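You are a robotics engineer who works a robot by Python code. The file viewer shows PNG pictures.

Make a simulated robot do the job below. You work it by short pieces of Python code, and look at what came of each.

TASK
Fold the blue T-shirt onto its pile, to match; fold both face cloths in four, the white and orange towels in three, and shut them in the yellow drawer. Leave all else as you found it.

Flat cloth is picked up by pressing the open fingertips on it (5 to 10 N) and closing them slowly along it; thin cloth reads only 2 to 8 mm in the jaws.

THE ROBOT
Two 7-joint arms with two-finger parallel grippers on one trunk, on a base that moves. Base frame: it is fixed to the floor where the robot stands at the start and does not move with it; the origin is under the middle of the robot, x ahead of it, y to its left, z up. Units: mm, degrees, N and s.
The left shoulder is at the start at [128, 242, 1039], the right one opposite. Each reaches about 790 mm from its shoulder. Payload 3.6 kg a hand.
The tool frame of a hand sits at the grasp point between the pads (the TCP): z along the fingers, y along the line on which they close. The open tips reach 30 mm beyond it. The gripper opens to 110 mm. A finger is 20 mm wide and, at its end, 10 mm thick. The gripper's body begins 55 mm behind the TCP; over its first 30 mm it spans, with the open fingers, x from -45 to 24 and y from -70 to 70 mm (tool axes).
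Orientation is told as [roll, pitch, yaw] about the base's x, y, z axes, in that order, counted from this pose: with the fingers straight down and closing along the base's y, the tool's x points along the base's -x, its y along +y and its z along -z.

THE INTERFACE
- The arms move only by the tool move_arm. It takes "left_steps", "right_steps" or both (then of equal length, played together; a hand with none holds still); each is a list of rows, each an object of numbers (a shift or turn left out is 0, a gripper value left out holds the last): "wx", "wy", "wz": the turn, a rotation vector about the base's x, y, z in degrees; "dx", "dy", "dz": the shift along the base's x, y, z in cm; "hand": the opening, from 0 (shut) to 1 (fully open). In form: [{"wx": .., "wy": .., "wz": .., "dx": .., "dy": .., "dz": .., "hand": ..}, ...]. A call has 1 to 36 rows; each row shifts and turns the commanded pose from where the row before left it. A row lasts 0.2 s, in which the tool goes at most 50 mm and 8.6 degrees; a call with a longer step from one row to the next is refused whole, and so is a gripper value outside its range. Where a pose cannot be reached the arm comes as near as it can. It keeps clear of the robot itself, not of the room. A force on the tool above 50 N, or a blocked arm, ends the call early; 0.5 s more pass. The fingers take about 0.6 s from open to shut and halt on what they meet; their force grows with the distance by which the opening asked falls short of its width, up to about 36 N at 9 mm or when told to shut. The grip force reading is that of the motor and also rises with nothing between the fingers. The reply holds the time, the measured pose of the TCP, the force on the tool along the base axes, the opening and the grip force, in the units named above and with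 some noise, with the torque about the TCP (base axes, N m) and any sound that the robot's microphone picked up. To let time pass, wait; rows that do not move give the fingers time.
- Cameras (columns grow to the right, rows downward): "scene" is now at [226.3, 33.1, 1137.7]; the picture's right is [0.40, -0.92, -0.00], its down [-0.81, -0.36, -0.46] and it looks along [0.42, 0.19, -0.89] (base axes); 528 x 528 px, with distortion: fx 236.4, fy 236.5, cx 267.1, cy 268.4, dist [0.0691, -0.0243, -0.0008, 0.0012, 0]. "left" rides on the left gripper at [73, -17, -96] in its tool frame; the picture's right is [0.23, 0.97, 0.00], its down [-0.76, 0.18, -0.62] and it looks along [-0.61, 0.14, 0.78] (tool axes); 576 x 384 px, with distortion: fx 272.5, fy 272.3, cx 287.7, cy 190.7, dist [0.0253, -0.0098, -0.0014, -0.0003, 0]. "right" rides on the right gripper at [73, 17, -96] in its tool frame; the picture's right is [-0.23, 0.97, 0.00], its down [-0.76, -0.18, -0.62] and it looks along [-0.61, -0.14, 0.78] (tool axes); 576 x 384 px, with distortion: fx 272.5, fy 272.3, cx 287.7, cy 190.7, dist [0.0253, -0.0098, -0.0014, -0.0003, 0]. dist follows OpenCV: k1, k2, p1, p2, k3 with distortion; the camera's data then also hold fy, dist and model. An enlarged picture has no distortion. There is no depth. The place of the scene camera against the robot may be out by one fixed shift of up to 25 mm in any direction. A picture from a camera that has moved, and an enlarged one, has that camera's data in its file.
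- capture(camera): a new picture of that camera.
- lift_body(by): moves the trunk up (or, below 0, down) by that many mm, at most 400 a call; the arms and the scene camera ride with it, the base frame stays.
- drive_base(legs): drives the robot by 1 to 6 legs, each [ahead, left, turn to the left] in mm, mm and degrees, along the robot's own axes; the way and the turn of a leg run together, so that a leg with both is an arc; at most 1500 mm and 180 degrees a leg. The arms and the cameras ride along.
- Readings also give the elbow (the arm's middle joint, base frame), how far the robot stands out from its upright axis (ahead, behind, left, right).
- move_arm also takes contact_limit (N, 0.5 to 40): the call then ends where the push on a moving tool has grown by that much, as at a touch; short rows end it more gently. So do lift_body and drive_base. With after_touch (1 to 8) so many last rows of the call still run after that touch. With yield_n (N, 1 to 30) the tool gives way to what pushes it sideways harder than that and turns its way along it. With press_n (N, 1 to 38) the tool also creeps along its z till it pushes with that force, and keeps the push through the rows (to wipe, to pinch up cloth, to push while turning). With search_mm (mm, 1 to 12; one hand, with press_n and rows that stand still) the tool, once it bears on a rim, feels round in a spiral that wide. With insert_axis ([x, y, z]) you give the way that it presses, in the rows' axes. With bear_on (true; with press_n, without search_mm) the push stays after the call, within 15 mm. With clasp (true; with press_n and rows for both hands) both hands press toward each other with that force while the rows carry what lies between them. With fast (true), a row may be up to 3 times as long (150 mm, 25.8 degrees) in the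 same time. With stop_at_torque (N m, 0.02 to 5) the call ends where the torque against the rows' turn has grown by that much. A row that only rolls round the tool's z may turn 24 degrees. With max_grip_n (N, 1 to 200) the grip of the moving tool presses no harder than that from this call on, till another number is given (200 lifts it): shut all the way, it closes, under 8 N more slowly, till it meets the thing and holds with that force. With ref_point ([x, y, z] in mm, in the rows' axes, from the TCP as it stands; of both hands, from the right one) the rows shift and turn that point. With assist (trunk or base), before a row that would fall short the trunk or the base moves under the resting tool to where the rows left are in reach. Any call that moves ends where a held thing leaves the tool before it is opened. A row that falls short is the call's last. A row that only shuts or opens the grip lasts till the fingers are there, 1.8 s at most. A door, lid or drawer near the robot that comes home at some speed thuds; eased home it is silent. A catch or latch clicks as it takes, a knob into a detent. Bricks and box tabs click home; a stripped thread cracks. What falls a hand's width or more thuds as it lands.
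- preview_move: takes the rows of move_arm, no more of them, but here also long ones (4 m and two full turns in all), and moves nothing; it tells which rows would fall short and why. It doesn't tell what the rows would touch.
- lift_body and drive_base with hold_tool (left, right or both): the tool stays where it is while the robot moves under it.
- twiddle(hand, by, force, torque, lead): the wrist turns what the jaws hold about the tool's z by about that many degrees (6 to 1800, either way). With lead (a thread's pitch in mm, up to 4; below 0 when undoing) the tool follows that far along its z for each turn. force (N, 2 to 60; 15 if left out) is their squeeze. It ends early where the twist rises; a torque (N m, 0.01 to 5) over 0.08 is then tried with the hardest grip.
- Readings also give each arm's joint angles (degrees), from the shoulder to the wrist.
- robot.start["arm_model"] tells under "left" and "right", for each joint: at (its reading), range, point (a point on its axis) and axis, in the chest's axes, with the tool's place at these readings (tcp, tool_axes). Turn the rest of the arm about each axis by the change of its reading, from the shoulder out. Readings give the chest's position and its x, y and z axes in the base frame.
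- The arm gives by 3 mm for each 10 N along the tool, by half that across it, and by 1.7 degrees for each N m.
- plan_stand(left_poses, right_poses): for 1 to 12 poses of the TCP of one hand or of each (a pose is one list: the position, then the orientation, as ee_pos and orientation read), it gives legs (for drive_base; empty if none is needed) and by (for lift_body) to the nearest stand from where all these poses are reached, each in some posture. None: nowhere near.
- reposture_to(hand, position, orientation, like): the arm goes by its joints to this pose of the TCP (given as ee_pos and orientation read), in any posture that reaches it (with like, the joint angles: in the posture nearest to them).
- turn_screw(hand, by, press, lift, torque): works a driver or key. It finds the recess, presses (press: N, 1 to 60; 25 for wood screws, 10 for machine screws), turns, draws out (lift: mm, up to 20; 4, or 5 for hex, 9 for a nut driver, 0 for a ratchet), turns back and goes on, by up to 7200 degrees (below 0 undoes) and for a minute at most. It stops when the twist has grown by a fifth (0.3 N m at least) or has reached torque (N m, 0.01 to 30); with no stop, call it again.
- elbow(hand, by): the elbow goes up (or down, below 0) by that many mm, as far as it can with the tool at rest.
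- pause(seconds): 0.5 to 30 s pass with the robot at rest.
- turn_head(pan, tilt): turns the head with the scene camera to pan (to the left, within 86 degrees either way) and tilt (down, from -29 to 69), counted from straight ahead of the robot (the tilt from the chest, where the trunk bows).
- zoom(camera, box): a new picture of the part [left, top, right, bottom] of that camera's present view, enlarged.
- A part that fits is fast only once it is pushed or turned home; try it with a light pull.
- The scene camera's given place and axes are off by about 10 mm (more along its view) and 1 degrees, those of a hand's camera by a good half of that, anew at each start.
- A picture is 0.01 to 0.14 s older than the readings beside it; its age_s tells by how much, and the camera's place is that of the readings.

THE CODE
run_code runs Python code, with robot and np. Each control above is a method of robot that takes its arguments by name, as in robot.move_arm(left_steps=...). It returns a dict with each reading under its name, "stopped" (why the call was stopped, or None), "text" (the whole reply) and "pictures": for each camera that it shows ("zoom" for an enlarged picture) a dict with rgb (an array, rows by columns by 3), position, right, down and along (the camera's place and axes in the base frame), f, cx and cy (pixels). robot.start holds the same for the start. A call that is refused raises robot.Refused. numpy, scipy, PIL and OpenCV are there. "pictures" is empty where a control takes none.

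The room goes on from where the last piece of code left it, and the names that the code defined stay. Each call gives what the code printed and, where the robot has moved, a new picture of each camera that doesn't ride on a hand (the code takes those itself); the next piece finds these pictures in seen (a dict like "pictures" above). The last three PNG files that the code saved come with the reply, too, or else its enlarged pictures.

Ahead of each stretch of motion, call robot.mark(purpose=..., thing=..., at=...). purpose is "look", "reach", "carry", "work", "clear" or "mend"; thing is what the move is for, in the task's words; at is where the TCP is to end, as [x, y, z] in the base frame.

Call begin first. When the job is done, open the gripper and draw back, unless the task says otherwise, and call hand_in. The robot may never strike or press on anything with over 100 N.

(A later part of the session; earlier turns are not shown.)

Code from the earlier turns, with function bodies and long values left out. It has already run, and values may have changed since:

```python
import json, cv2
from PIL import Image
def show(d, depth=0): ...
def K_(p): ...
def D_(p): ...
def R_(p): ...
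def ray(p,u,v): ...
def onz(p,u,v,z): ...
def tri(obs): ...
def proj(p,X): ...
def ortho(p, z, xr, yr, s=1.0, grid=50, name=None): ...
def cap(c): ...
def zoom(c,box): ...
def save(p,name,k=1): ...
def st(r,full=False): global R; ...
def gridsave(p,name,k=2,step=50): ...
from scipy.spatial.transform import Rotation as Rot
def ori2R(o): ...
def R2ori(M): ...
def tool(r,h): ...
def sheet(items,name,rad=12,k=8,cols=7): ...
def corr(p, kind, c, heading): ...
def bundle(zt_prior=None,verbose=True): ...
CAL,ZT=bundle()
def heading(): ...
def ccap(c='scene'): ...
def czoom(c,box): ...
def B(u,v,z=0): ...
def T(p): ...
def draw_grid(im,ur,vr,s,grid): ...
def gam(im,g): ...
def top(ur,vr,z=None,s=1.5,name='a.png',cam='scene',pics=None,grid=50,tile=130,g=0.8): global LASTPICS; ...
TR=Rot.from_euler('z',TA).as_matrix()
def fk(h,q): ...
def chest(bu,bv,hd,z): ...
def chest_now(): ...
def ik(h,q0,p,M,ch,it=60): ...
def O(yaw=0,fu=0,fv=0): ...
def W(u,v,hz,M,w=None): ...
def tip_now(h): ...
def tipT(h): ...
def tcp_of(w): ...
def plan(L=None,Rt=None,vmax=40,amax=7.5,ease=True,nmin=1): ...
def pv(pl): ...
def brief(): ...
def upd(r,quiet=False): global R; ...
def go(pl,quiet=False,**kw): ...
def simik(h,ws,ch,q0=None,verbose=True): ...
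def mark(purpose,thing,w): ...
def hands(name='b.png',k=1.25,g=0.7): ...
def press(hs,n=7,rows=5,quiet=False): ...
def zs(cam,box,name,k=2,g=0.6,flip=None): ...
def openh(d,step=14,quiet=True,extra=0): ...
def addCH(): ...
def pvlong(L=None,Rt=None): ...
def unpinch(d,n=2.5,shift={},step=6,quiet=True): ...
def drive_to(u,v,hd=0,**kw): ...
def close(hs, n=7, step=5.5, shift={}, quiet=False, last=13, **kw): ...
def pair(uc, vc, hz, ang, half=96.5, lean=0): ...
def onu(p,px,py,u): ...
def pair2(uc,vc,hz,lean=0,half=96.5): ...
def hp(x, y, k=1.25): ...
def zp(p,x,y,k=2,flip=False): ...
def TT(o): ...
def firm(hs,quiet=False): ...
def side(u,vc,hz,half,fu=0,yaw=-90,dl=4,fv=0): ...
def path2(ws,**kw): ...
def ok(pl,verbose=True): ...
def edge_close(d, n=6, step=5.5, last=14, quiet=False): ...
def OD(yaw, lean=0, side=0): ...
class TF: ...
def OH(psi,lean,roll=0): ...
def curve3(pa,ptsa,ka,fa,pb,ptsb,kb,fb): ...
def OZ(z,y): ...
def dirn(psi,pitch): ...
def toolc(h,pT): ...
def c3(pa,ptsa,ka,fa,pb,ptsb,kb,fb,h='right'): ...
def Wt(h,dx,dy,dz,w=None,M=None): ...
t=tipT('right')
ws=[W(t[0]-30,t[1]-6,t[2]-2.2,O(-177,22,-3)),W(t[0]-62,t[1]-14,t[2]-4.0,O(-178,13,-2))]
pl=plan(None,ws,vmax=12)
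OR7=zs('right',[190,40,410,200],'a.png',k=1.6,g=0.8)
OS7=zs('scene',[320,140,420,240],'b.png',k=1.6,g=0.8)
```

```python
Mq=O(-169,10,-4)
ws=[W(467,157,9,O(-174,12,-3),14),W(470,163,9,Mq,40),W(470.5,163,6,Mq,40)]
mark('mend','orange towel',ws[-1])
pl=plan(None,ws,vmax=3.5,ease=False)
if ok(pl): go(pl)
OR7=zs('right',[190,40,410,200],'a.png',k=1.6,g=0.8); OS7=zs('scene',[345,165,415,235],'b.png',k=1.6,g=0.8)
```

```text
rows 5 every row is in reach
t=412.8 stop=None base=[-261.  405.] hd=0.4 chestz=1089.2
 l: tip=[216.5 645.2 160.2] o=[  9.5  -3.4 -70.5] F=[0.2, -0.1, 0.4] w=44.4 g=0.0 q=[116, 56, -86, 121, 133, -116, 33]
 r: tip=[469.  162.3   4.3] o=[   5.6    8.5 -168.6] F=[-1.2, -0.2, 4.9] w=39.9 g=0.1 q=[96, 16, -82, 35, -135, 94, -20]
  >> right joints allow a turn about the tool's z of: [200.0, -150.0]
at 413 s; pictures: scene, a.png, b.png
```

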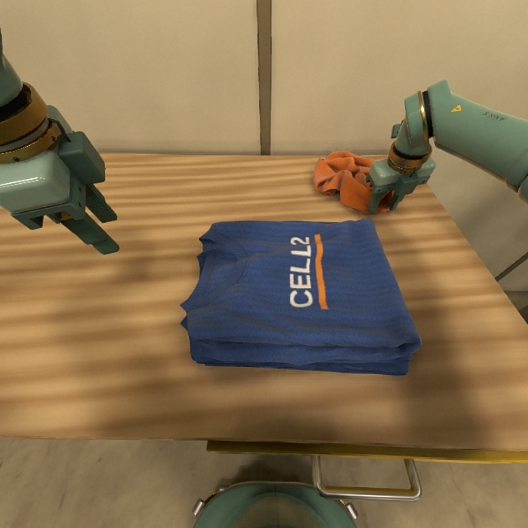

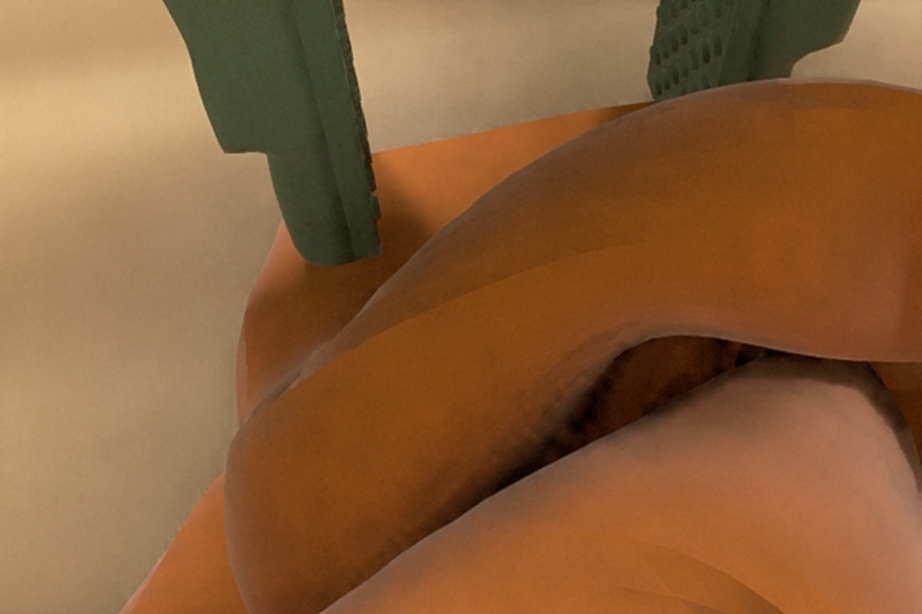

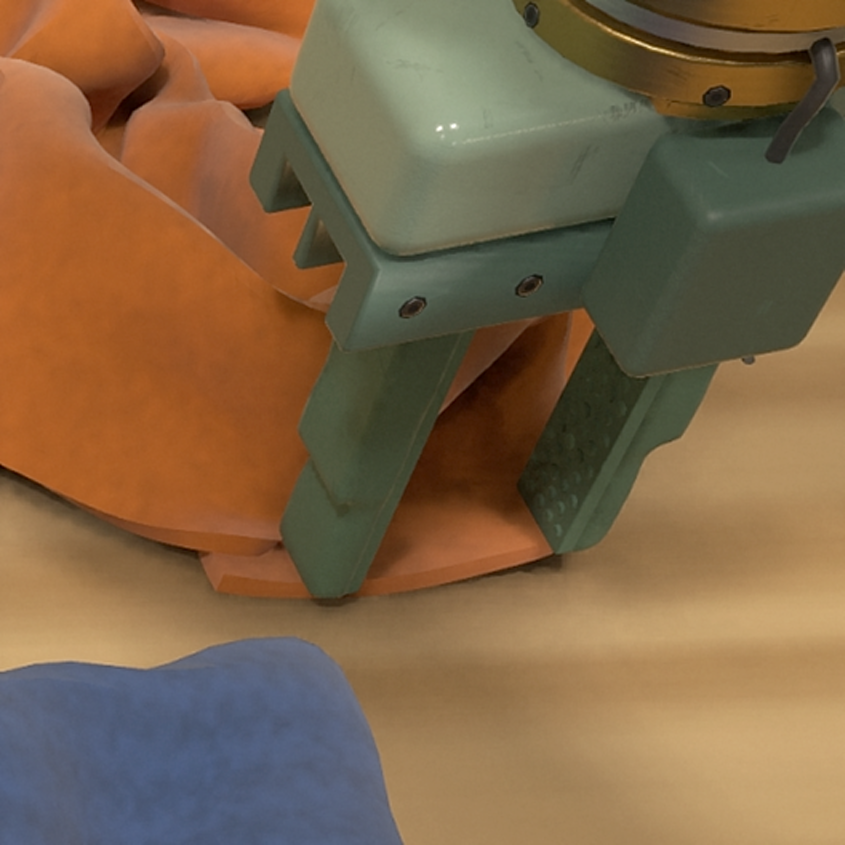

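```python
press(['right'],7,3,quiet=True); print(tipT('right'),R['right_contact_force'])
edge_close({'right':(0,0,O(-169,8,-2))},7,last=13); firm(['right'])
OR7=zs('right',[190,40,410,200],'a.png',k=1.6,g=0.8); OS7=zs('scene',[345,165,415,235],'b.png',k=1.6,g=0.8)
```

```text
[469.2 162.5   3.9] [-1.9, -0.8, 6.8]
t=415.1 stop=None base=[-261.  405.] hd=0.4 chestz=1089.2
 l: tip=[216.4 645.7 160.1] o=[  9.4  -3.4 -70.5] F=[0.1, -0.1, 0.5] w=44.4 g=0.1 q=[116, 56, -86, 121, 133, -116, 33]
 r: tip=[469.5 163.4   2.6] o=[   3.6    7.6 -168.8] F=[-0.5, 1.4, 6.6] w=4.9 g=9.8 q=[96, 14, -81, 29, -133, 95, -24]
  >> right joints allow a turn about the tool's z of: [200.0, -150.0]
t=416.9 stop=None base=[-261.  405.] hd=0.4 chestz=1089.1
 l: tip=[217.1 645.2 160.2] o=[  9.4  -3.4 -70.5] F=[0.1, -0.1, 0.6] w=44.4 g=0.0 q=[116, 56, -86, 121, 133, -116, 33]
 r: tip=[470.1 163.4   3.7] o=[   3.6    7.6 -168.8] F=[-0.1, 0.8, 1.5] w=3.8 g=36.0 q=[96, 14, -81, 29, -133, 95, -24]
  >> right joints allow a turn about the tool's z of: [200.0, -150.0]
at 417 s; pictures: scene, a.png, b.png
```

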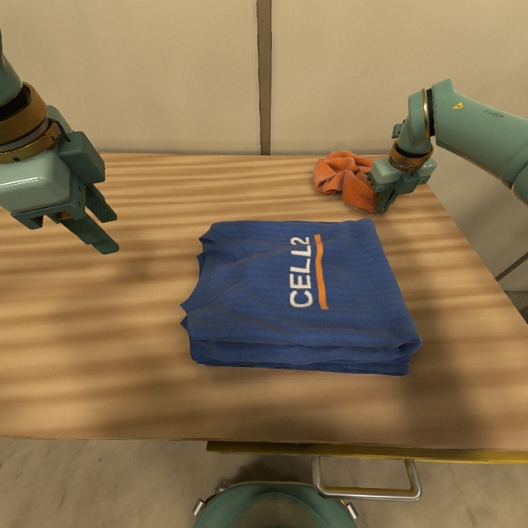

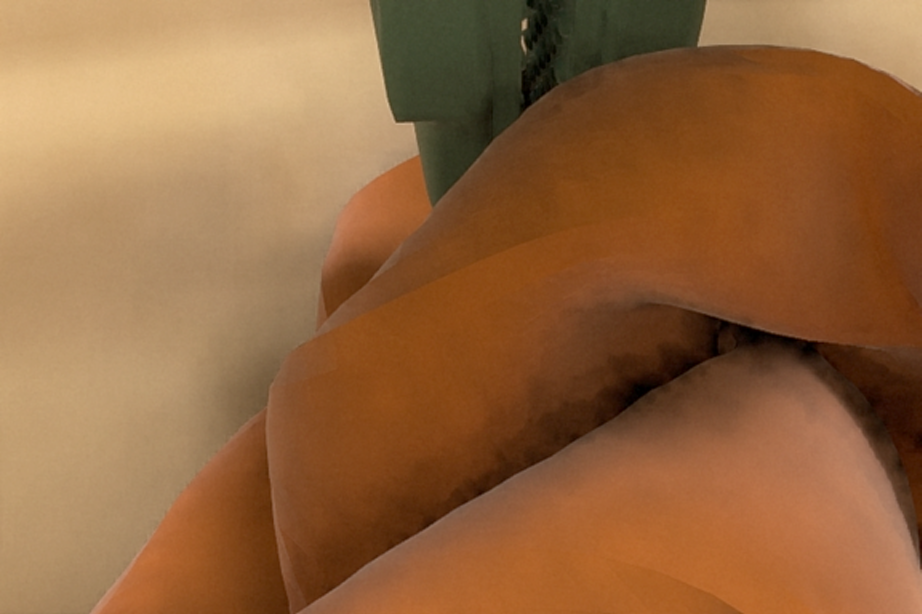

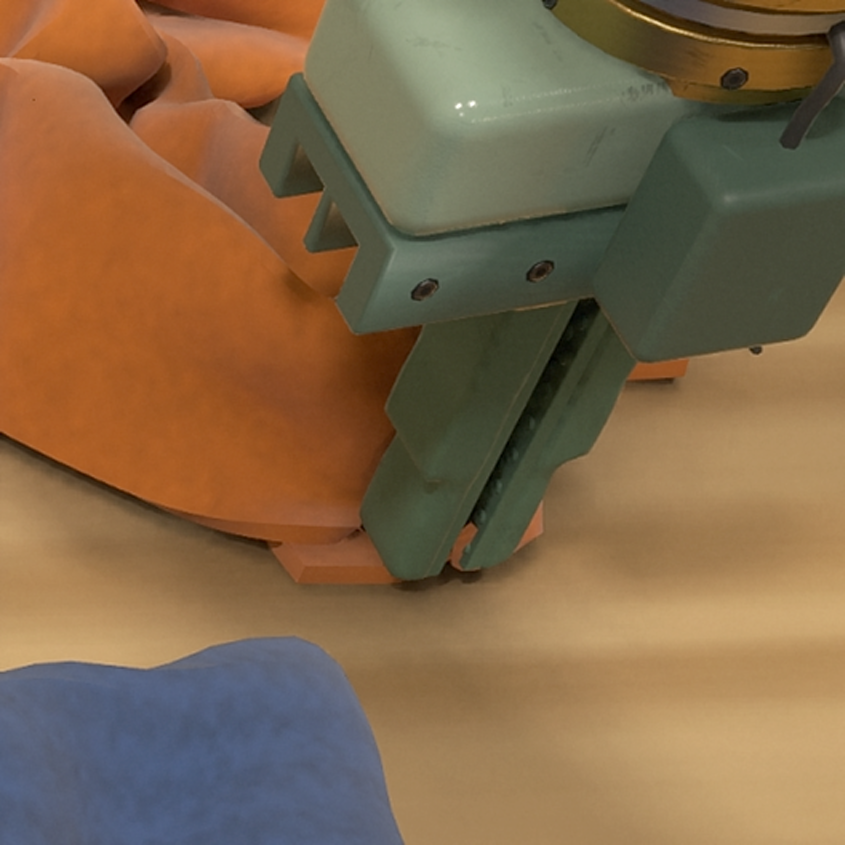

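```python
ws=[W(473,165,60,O(-160,12,-2)),W(480,195,190,O(-125,28,0)),W(480,250,380,O(-98,50,0)),W(474,290,555,O(-90,64,0))]
mark('carry','orange towel',ws[-1])
pl=plan(None,ws,vmax=36)
if ok(pl): go(pl)
OS8=zs('scene',[190,0,450,260],'a.png',k=1.7,g=0.7)
HP=hands('b.png')
```

```text
rows 19 every row is in reach
t=421.3 stop=None base=[-261.  405.] hd=0.4 chestz=1089.4
 l: tip=[217.3 645.1 160. ] o=[  9.4  -3.3 -70.5] F=[0.1, -0.1, 0.6] w=44.4 g=0.0 q=[116, 55, -86, 121, 132, -116, 33]
 r: tip=[473.6 288.4 550.4] o=[ 64.2  -0.2 -90.3] F=[-0.7, 2.4, -0.6] w=3.8 g=35.8 q=[142, 10, -83, 46, -137, 88, -78]
  >> right joints allow a turn about the tool's z of: [260.0, -100.0]
at 423 s; pictures: scene, a.png, b.png
```

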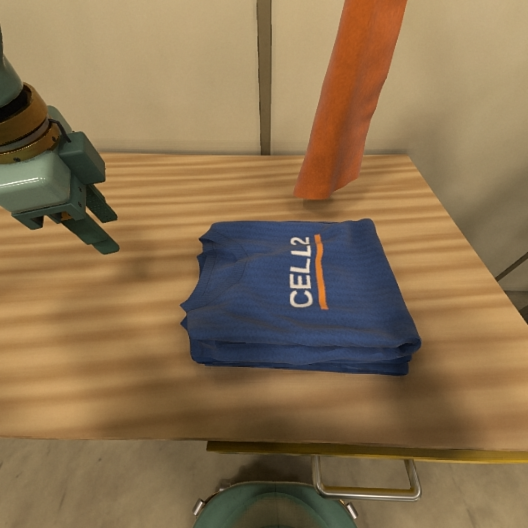

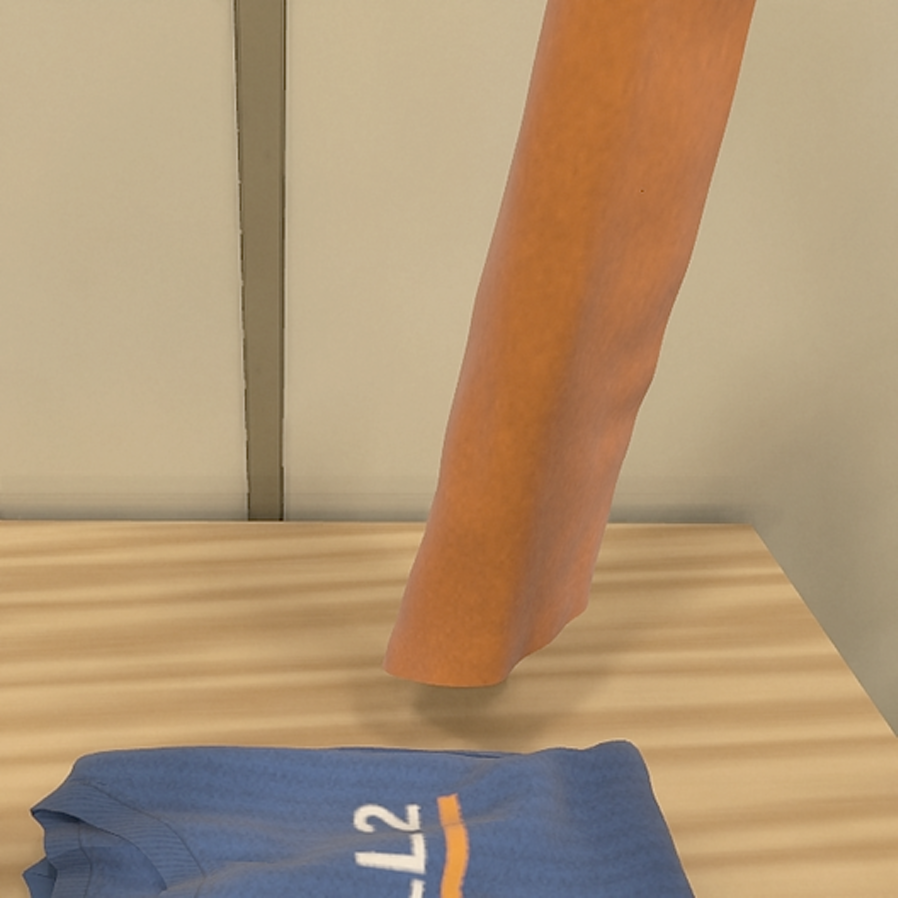

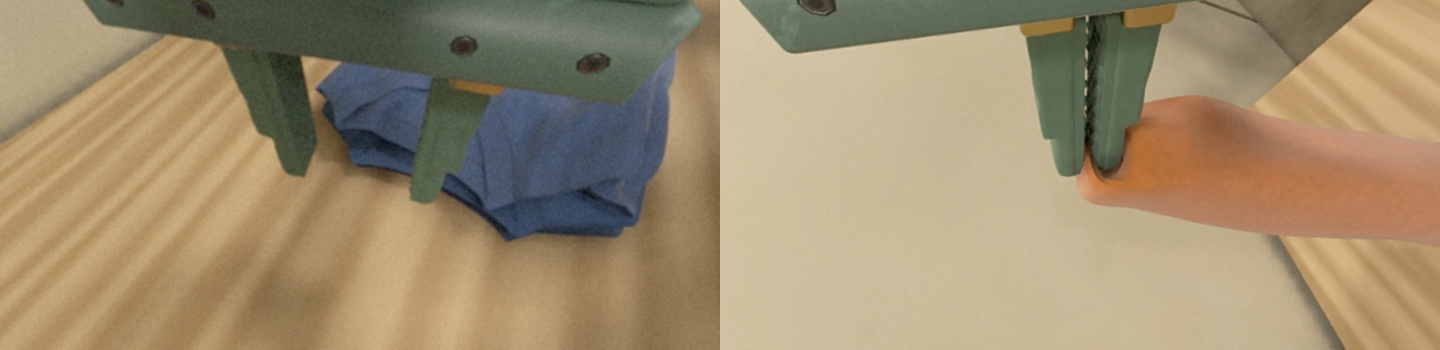

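```python
mark('carry','orange towel',W(330,740,560,OH(70,70)))
drive_to(-250,805)
x,y,h=R['robot x, y, heading']; bT=T(np.array([x,y,0])); print(bT)
Rt=[W(410,715,556,OH(35,67)),W(325,745,556,OH(72,70))]
pl=plan(None,Rt,vmax=36)
simik('right',Rt,chest(bT[0],bT[1],0,1089));
if ok(pl):
    go(pl)
    upd(robot.turn_head(pan=0,tilt=20),True)
OS8=zs('scene',[150,40,450,440],'a.png',k=1.7,g=0.7)
HP=hands('b.png')
```

```text
t=426.8 stop=None base=[-249.  806.] hd=-0.6 chestz=1089.4
 l: tip=[ 237.3 1034.1  159.7] o=[  9.4  -3.4 -72. ] F=[0.0, -0.3, 0.6] w=44.4 g=0.1 q=[116, 56, -86, 121, 132, -116, 33]
 r: tip=[485.1 671.3 549.9] o=[ 64.1  -0.2 -91.7] F=[-1.3, 2.5, -0.5] w=3.8 g=36.6 q=[142, 10, -83, 46, -137, 88, -78]
[-248.53442396  806.41409345    0.        ]
r [ 410.  715. 1357.] err 0.0 0.0 q [ 132.   26.  -60.   70. -121.   85.  -99.] elb [ 113.  452. 1231.] d 526.0
r [ 325.  745. 1357.] err 0.0 0.0 q [ 123.   26.  -45.   68.  -97.   93. -132.] elb [ 128.  446. 1196.] d 531.0
rows 11 every row is in reach
t=430.5 stop=None base=[-249.  806.] hd=-0.6 chestz=1089.5
 l: tip=[ 237.2 1033.6  159.9] o=[  9.4  -3.3 -72. ] F=[0.0, -0.2, 0.5] w=44.4 g=0.1 q=[116, 56, -86, 121, 132, -116, 33]
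 r: tip=[324.1 744.9 556.4] o=[ 70.    0.1 -18.2] F=[-0.5, 1.2, -2.4] w=3.8 g=36.0 q=[127, 28, -53, 67, -88, 88, -132]
  >> right joints allow a turn about the tool's z of: [300.0, -40.0]
at 434 s; pictures: scene, a.png, b.png
```

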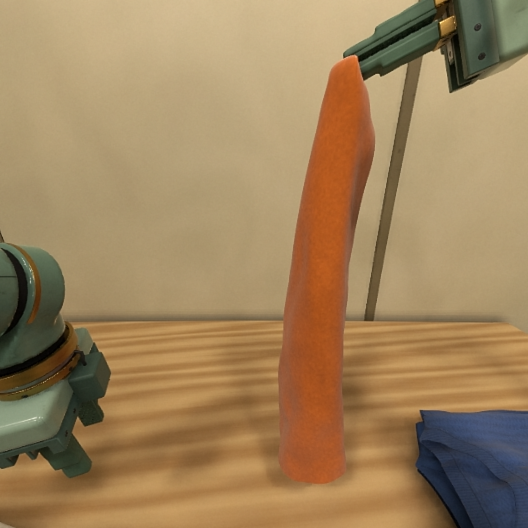

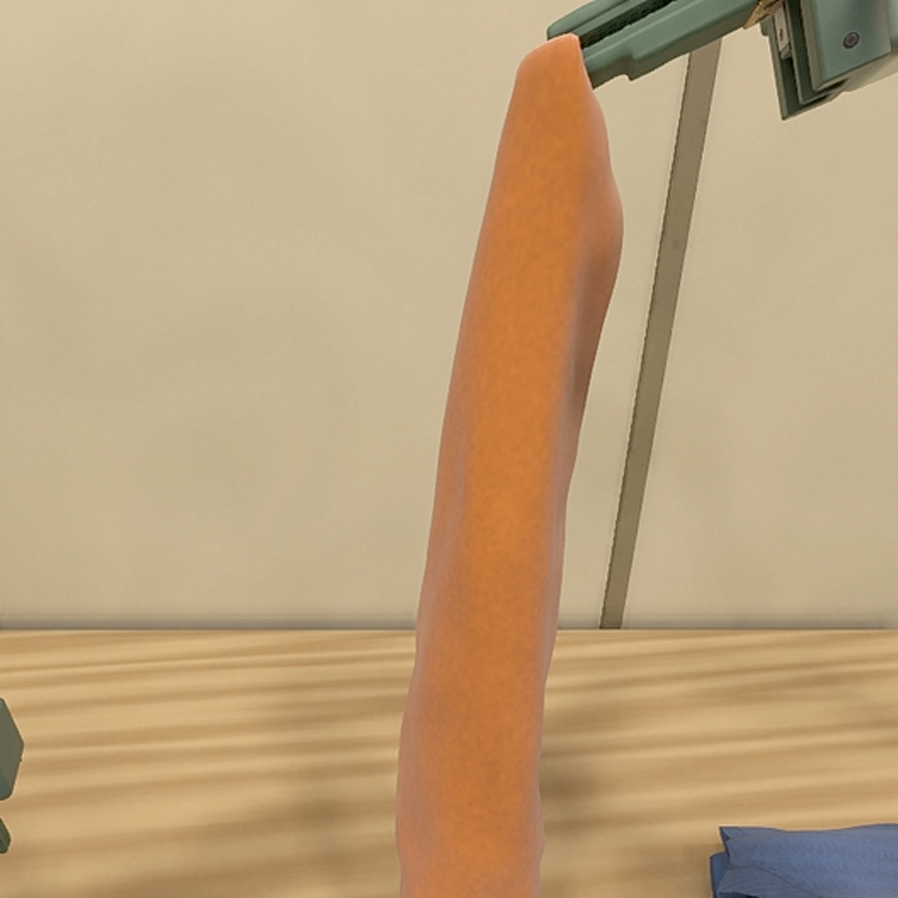

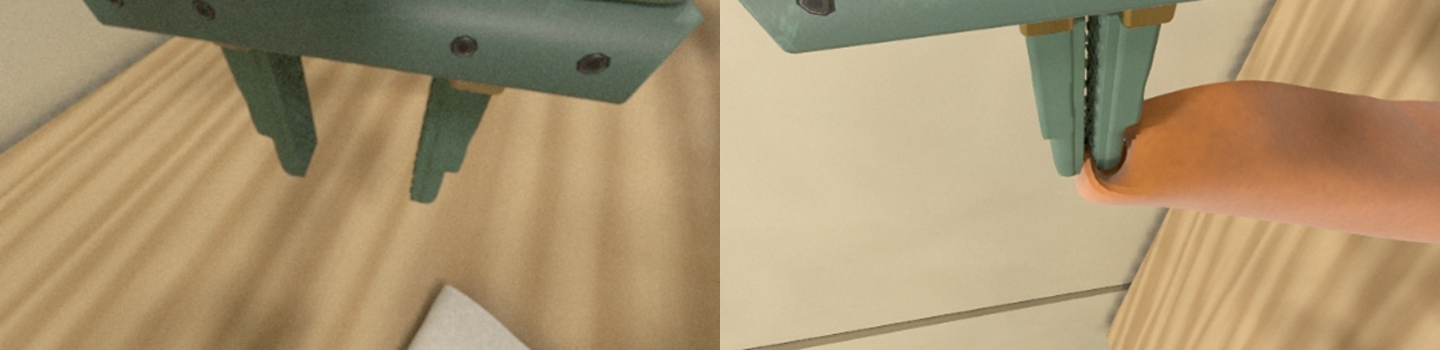

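```python
Rt=[W(315,745,556,OH(55,52,-20)),W(305,745,556,OH(38,40,-70)),W(300,745,556,OH(30,37,-120)),W(300,745,556,OH(30,37,-160))]
mark('look','orange towel',Rt[-1])
pl=plan(None,Rt,vmax=36,amax=8)
simik('right',Rt,chest(bT[0],bT[1],0,1089));
if ok(pl): go(pl)
OS8=zs('scene',[180,30,480,500],'a.png',k=1.9,g=0.7)
HP=hands('b.png')
```

```text
r [ 315.  745. 1357.] err 0.0 0.0 q [ 142.   24.  -67.   63. -101.  103. -101.] elb [  88.  462. 1274.] d 542.0
r [ 305.  745. 1357.] err 0.0 0.0 q [ 149.   15.  -70.   54. -119.  122.  -48.] elb [  75.  510. 1306.] d 561.0
r [ 300.  745. 1357.] err 0.0 0.0 q [ 149.   11.  -68.   52. -130.  131.    3.] elb [  74.  529. 1311.] d 565.0
r [ 300.  745. 1357.] err 0.0 0.0 q [ 148.   11.  -66.   52. -134.  133.   42.] elb [  76.  531. 1309.] d 565.0
rows 26 every row is in reach
t=440.5 stop=None base=[-249.  806.] hd=-0.6 chestz=1089.0
 l: tip=[ 237.2 1033.6  159.9] o=[  9.4  -3.4 -72. ] F=[0.2, -0.2, 0.5] w=44.4 g=0.1 q=[116, 56, -86, 121, 133, -116, 33]
 r: tip=[299.8 745.4 555.8] o=[-35.2  12.  136.4] F=[-0.5, 1.1, -0.8] w=3.5 g=36.5 q=[152, 11, -74, 50, -122, 126, 45]
  >> right joints allow a turn about the tool's z of: [140.0, -220.0]
at 443 s; pictures: scene, a.png, b.png
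```

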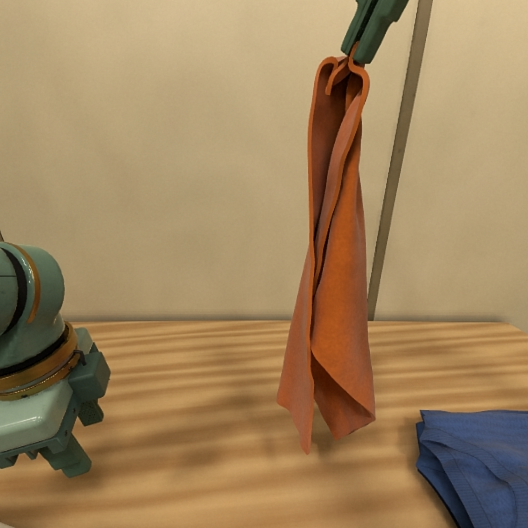

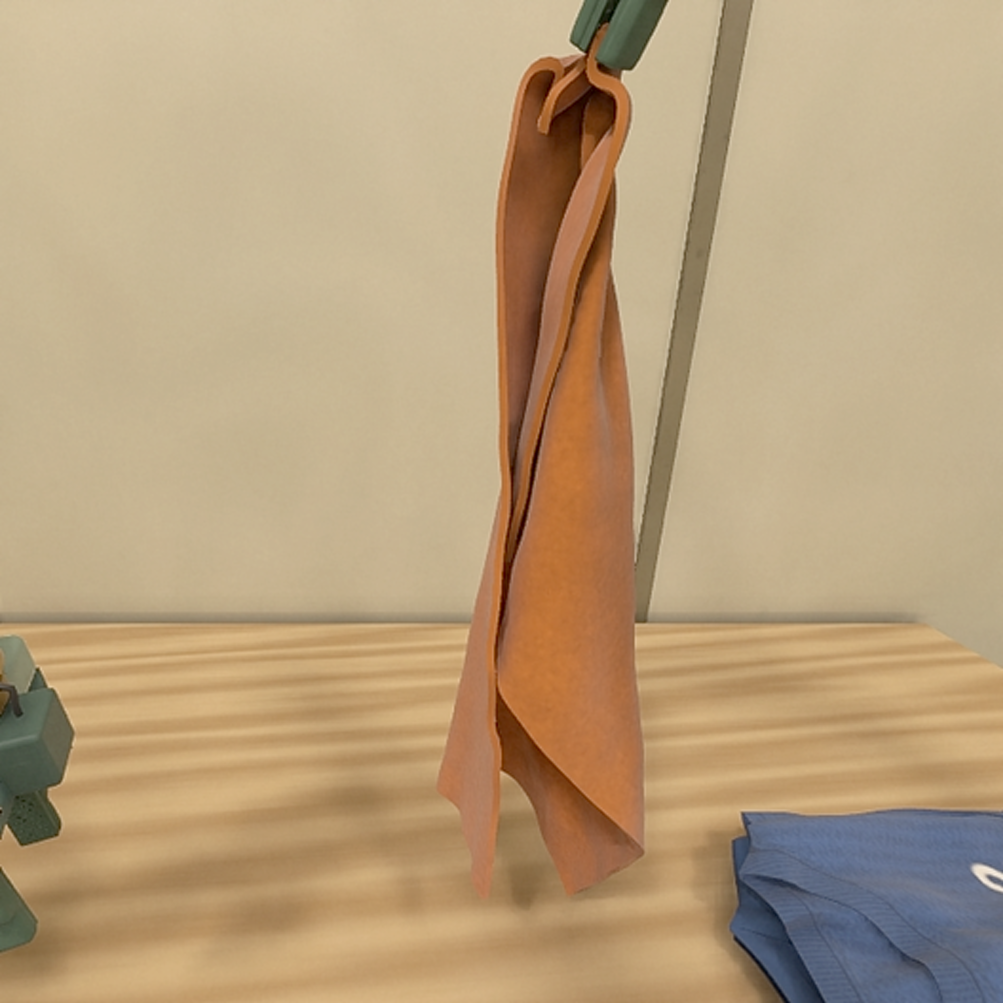

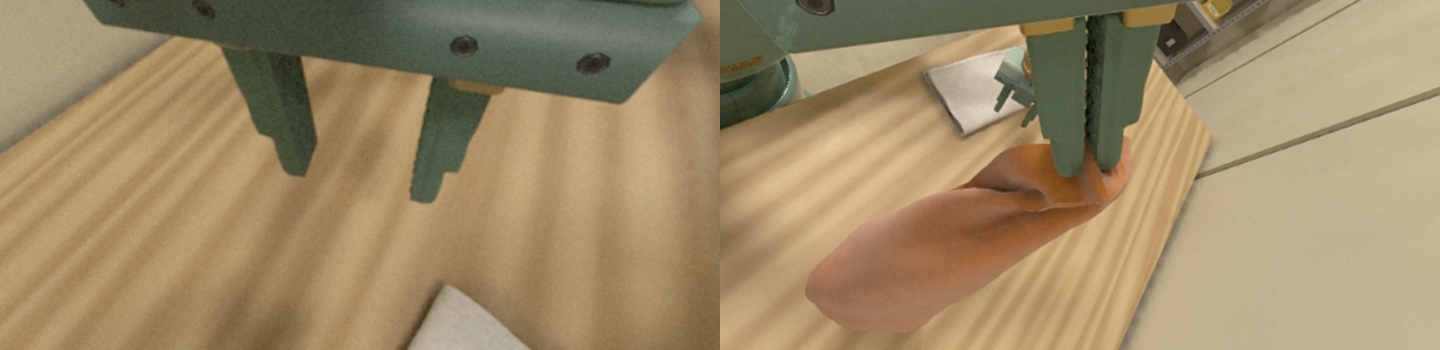

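```python
OS9=zs('scene',[280,240,360,380],'a.png',k=1.9,g=0.65)
OS10=zs('scene',[305,30,385,130],'b.png',k=1.6,g=0.65)
for x,y in [(545,130),(510,560),(497,690),(485,895),(643,853),(572,892),(437,790)]:
    print((x,y),onu(*zp(OS8,x,y,1.9),280))
Image.fromarray(cv2.resize(gam(ccap('left')['rgb'],.7)[::-1,::-1],None,fx=1.5,fy=1.5)).save('c.png')
```

```text
(545, 130) [280. 769. 523.]
(510, 560) [280. 771. 334.]
(497, 690) [280. 773. 252.]
(485, 895) [280. 772.  84.]
(643, 853) [280. 670. 123.]
(572, 892) [280. 713.  86.]
(437, 790) [280. 806. 177.]
at 443 s; pictures: a.png, b.png, c.png
```

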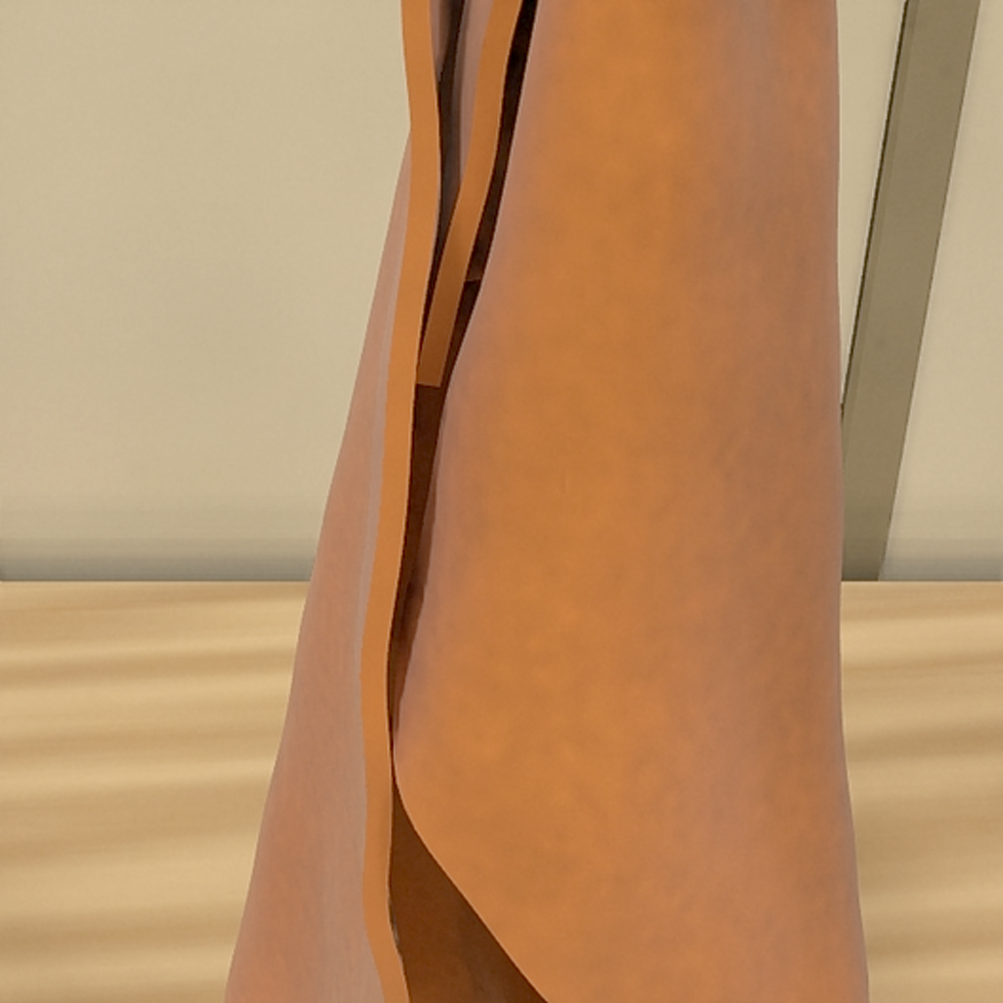

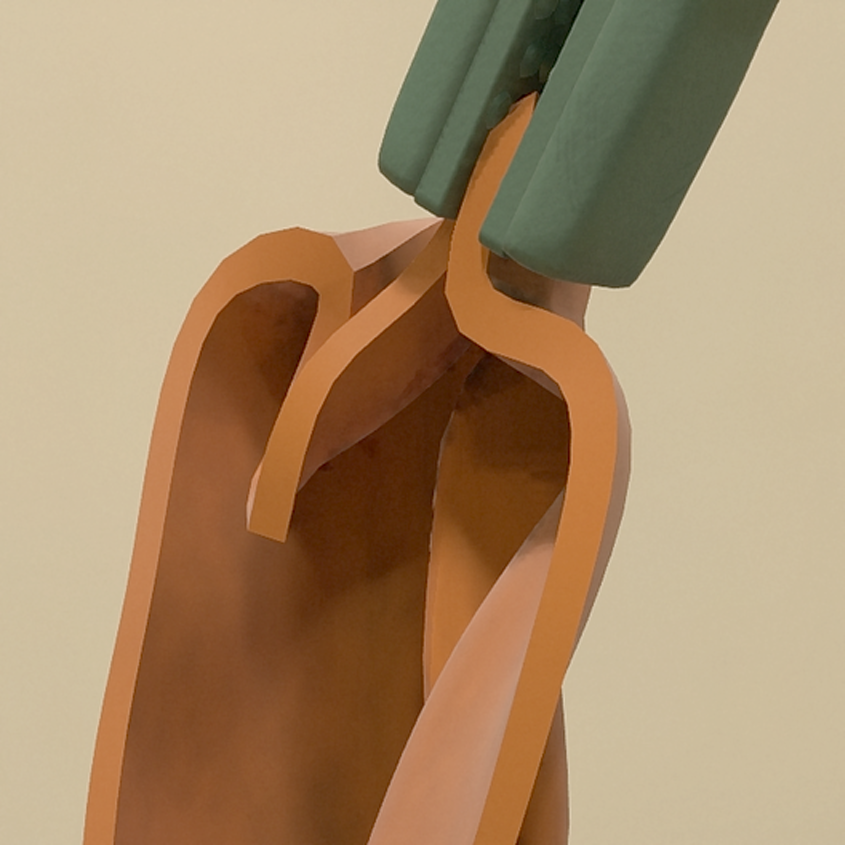

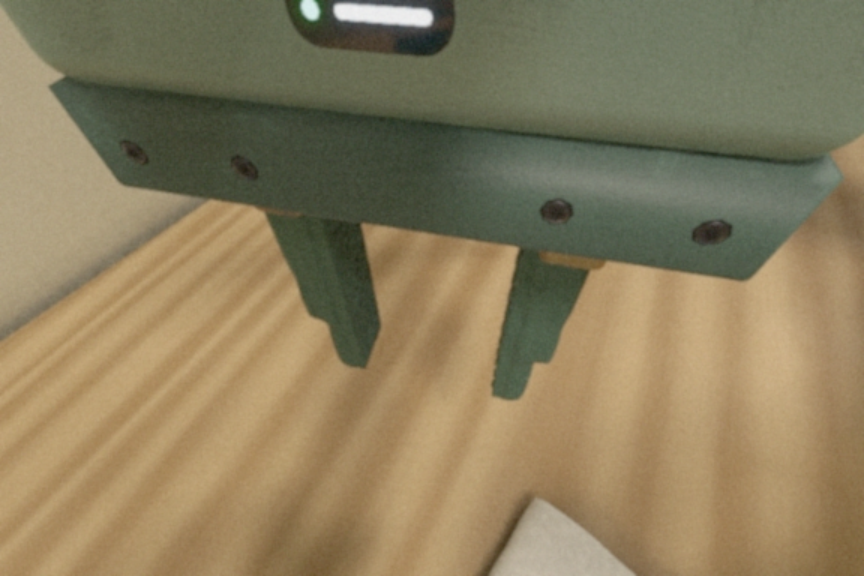

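```python
def OL(psi,pitch=0,roll=0):
    # tool along heading psi, camera below, closing level; roll about the tool's z
    z=dirn(psi,pitch); y=np.array([-np.sin(np.radians(psi)),np.cos(np.radians(psi)),0])
    return OZ(z,y)@Rot.from_euler('z',roll,degrees=True).as_matrix()
print((TR.T@OL(-55,-5)).round(2))
L=[W(262,960,250,O(-62,22,-32),36),W(283,862,356,OL(-55,-8),28)]
Rt=[W(328,748,556,OH(27,43,-183)),W(355,750,556,OH(25,48,-205))]
ch=chest(bT[0],bT[1],-0.6,1089)
simik('left',L+[W(350,765,350,OL(-55,-8))],ch); simik('right',Rt,ch)
mark('reach','orange towel',L[-1])
pl=plan(L,Rt,vmax=36)
if ok(pl): go(pl)
OS8=zs('scene',[180,30,480,500],'a.png',k=1.9,g=0.7)
OL1=ccap('left'); Image.fromarray(cv2.resize(gam(OL1['rgb'],.7),None,fx=1.8,fy=1.8,interpolation=cv2.INTER_CUBIC)).save('b.png')
```

```text
[[-0.05  0.82  0.57]
 [ 0.07  0.57 -0.82]
 [-1.   -0.   -0.09]]
l [ 262.  960. 1051.] err 0.0 0.0 q [107.  59. -65. 120. 125. -88.  28.] elb [  47. 1300. 1104.] d 350.0
l [ 283.  862. 1157.] err 0.0 0.0 q [ 82.  48. -41. 129.  83. -55.  40.] elb [  79. 1265. 1022.] d 313.0
l [ 350.  765. 1151.] err 0.0 0.0 q [ 88.  28. -51. 111.  70. -54.  40.] elb [ 143. 1172. 1024.] d 389.0
r [ 328.  748. 1357.] err 0.0 0.0 q [ 147.   12.  -69.   54. -127.  120.   76.] elb [  78.  523. 1304.] d 561.0
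r [ 355.  750. 1357.] err 0.0 0.0 q [ 144.   12.  -67.   55. -130.  113.  102.] elb [  89.  523. 1292.] d 558.0
rows 12 every row is in reach
t=446.5 stop=None base=[-249.  806.] hd=-0.6 chestz=1089.0
 l: tip=[283.4 862.3 356. ] o=[  0.7 -81.9 -55.9] F=[0.4, 0.5, 0.3] w=28.3 g=0.1 q=[94, 55, -56, 129, 79, -44, 43]
 r: tip=[355.6 749.6 556.4] o=[-45.2 -18.1  97.7] F=[-0.7, 1.6, -0.9] w=3.5 g=35.9 q=[144, 11, -65, 54, -133, 115, 101]
  >> left joints allow a turn about the tool's z of: [350.0, -130.0]
  >> right joints allow a turn about the tool's z of: [80.0, -280.0]
at 448 s; pictures: scene, a.png, b.png
```

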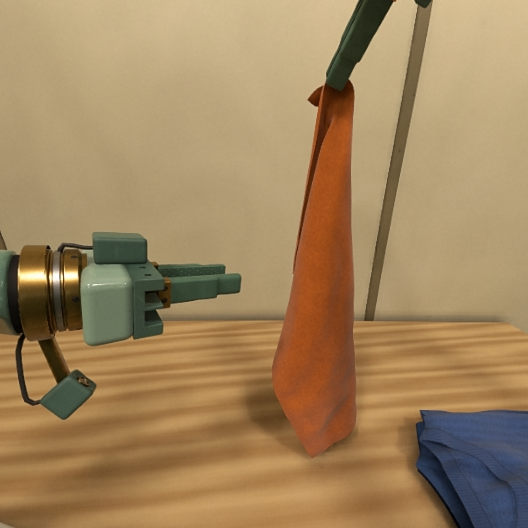

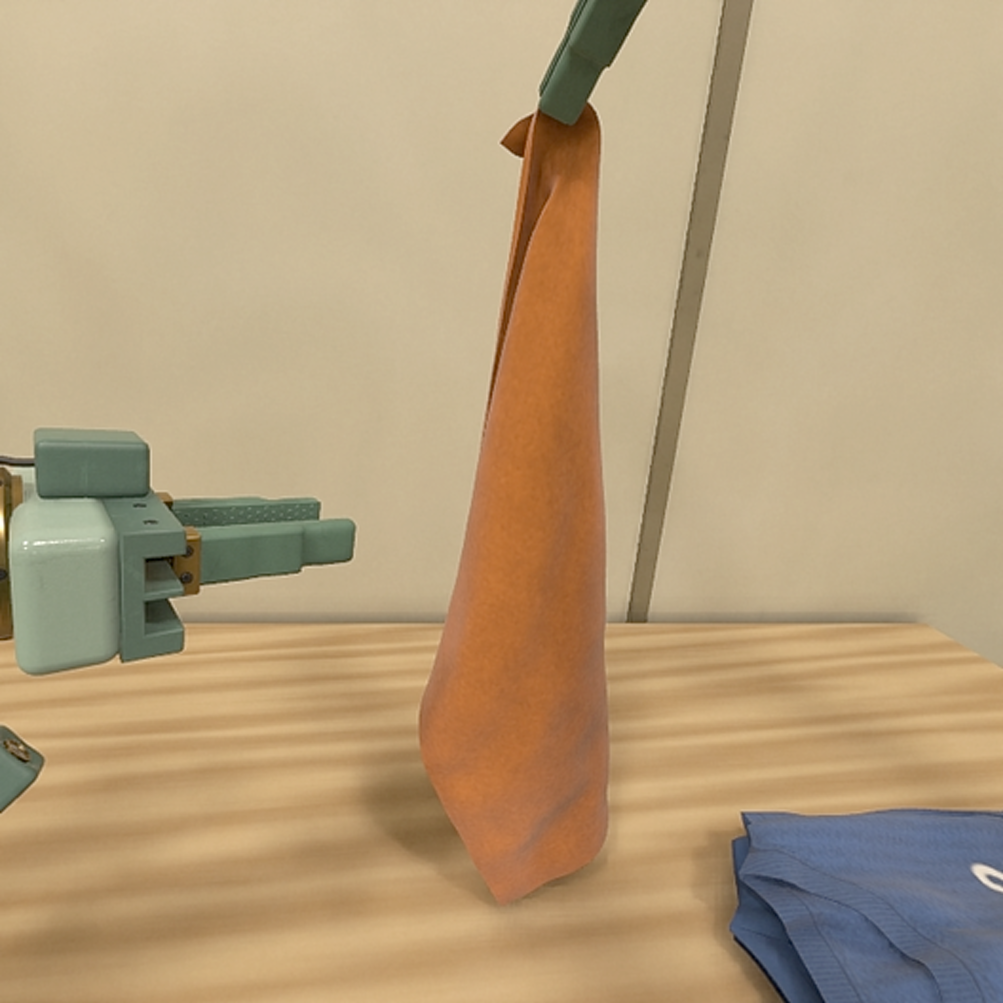

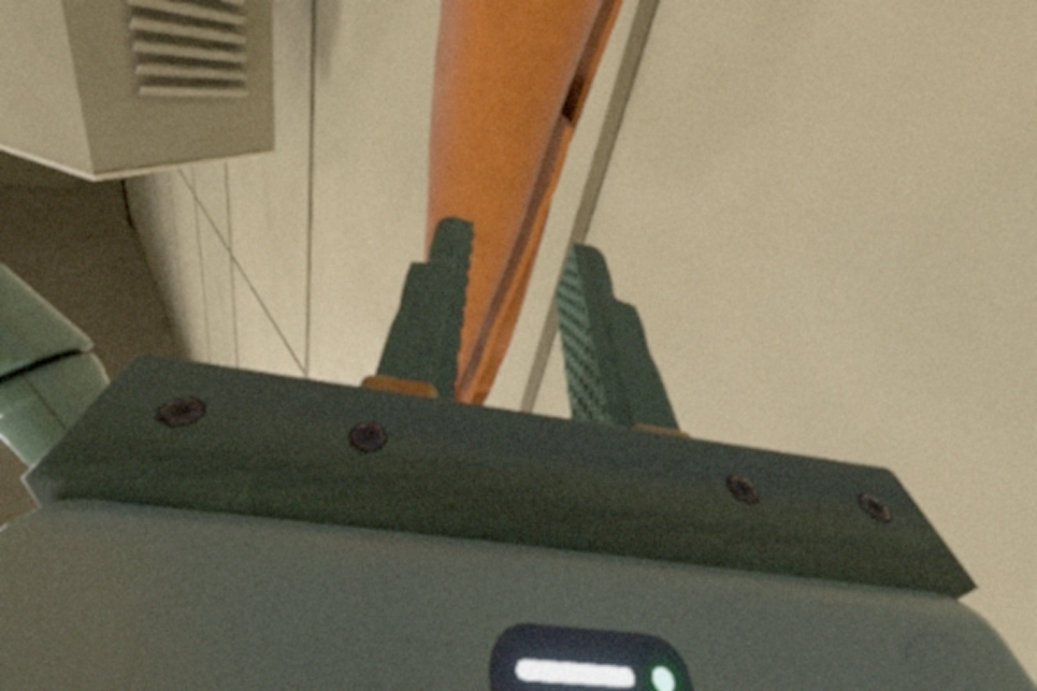

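```python
OL2=zs('left',[170,0,440,230],'a.png',k=1.8,g=0.6,flip=True)
OS9=zs('scene',[255,130,365,330],'b.png',k=1.9,g=0.6)
print(OL2['rgb'].shape)
```

```text
(384, 576, 3)
at 450 s; pictures: a.png, b.png
```

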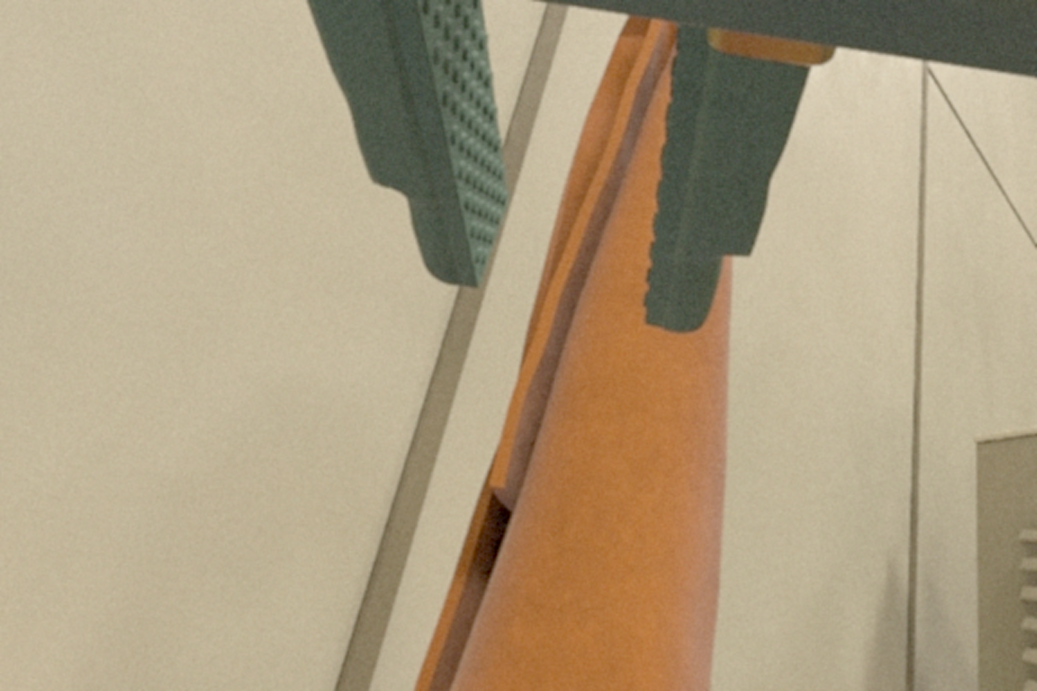

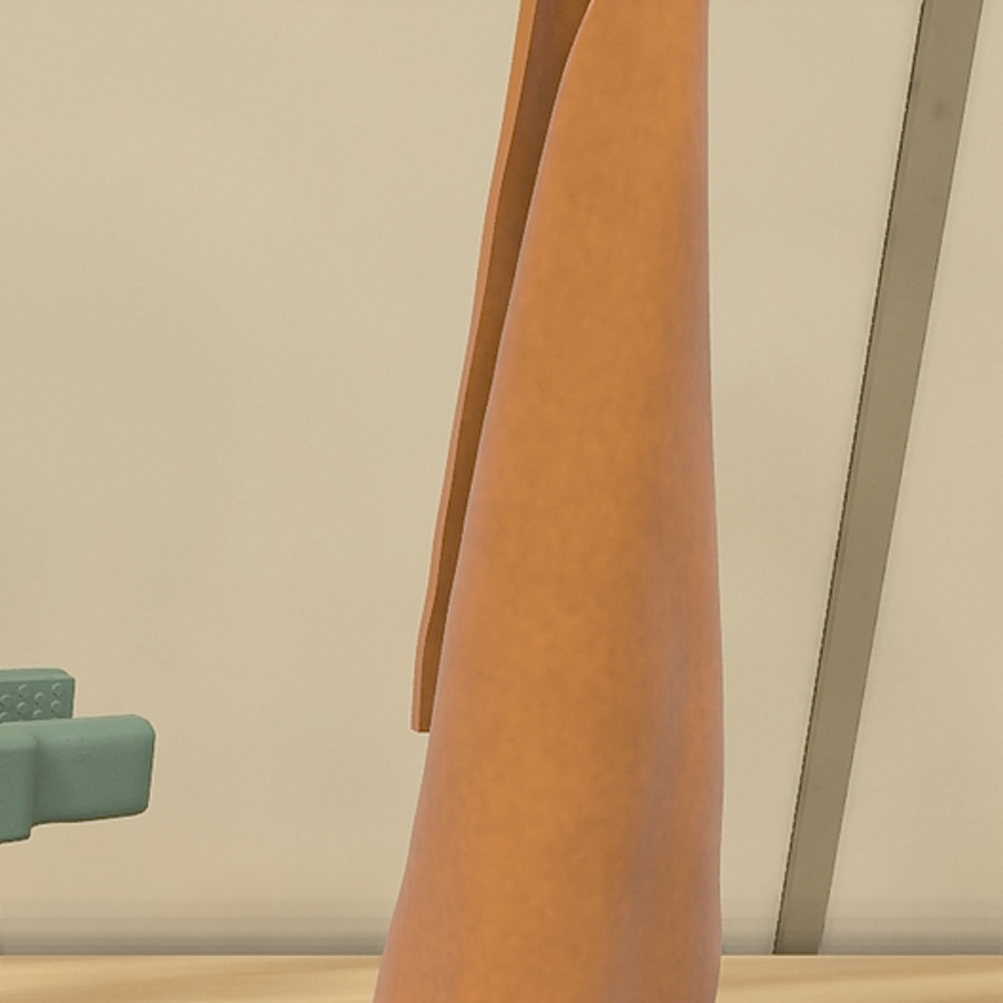

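```python
OL2=zs('left',[170,0,440,230],'a.png',k=1.8,g=0.6,flip=True)
OS9=zs('scene',[255,130,365,330],'b.png',k=1.9,g=0.6)
```

```text
at 450 s; pictures: a.png, b.png
```

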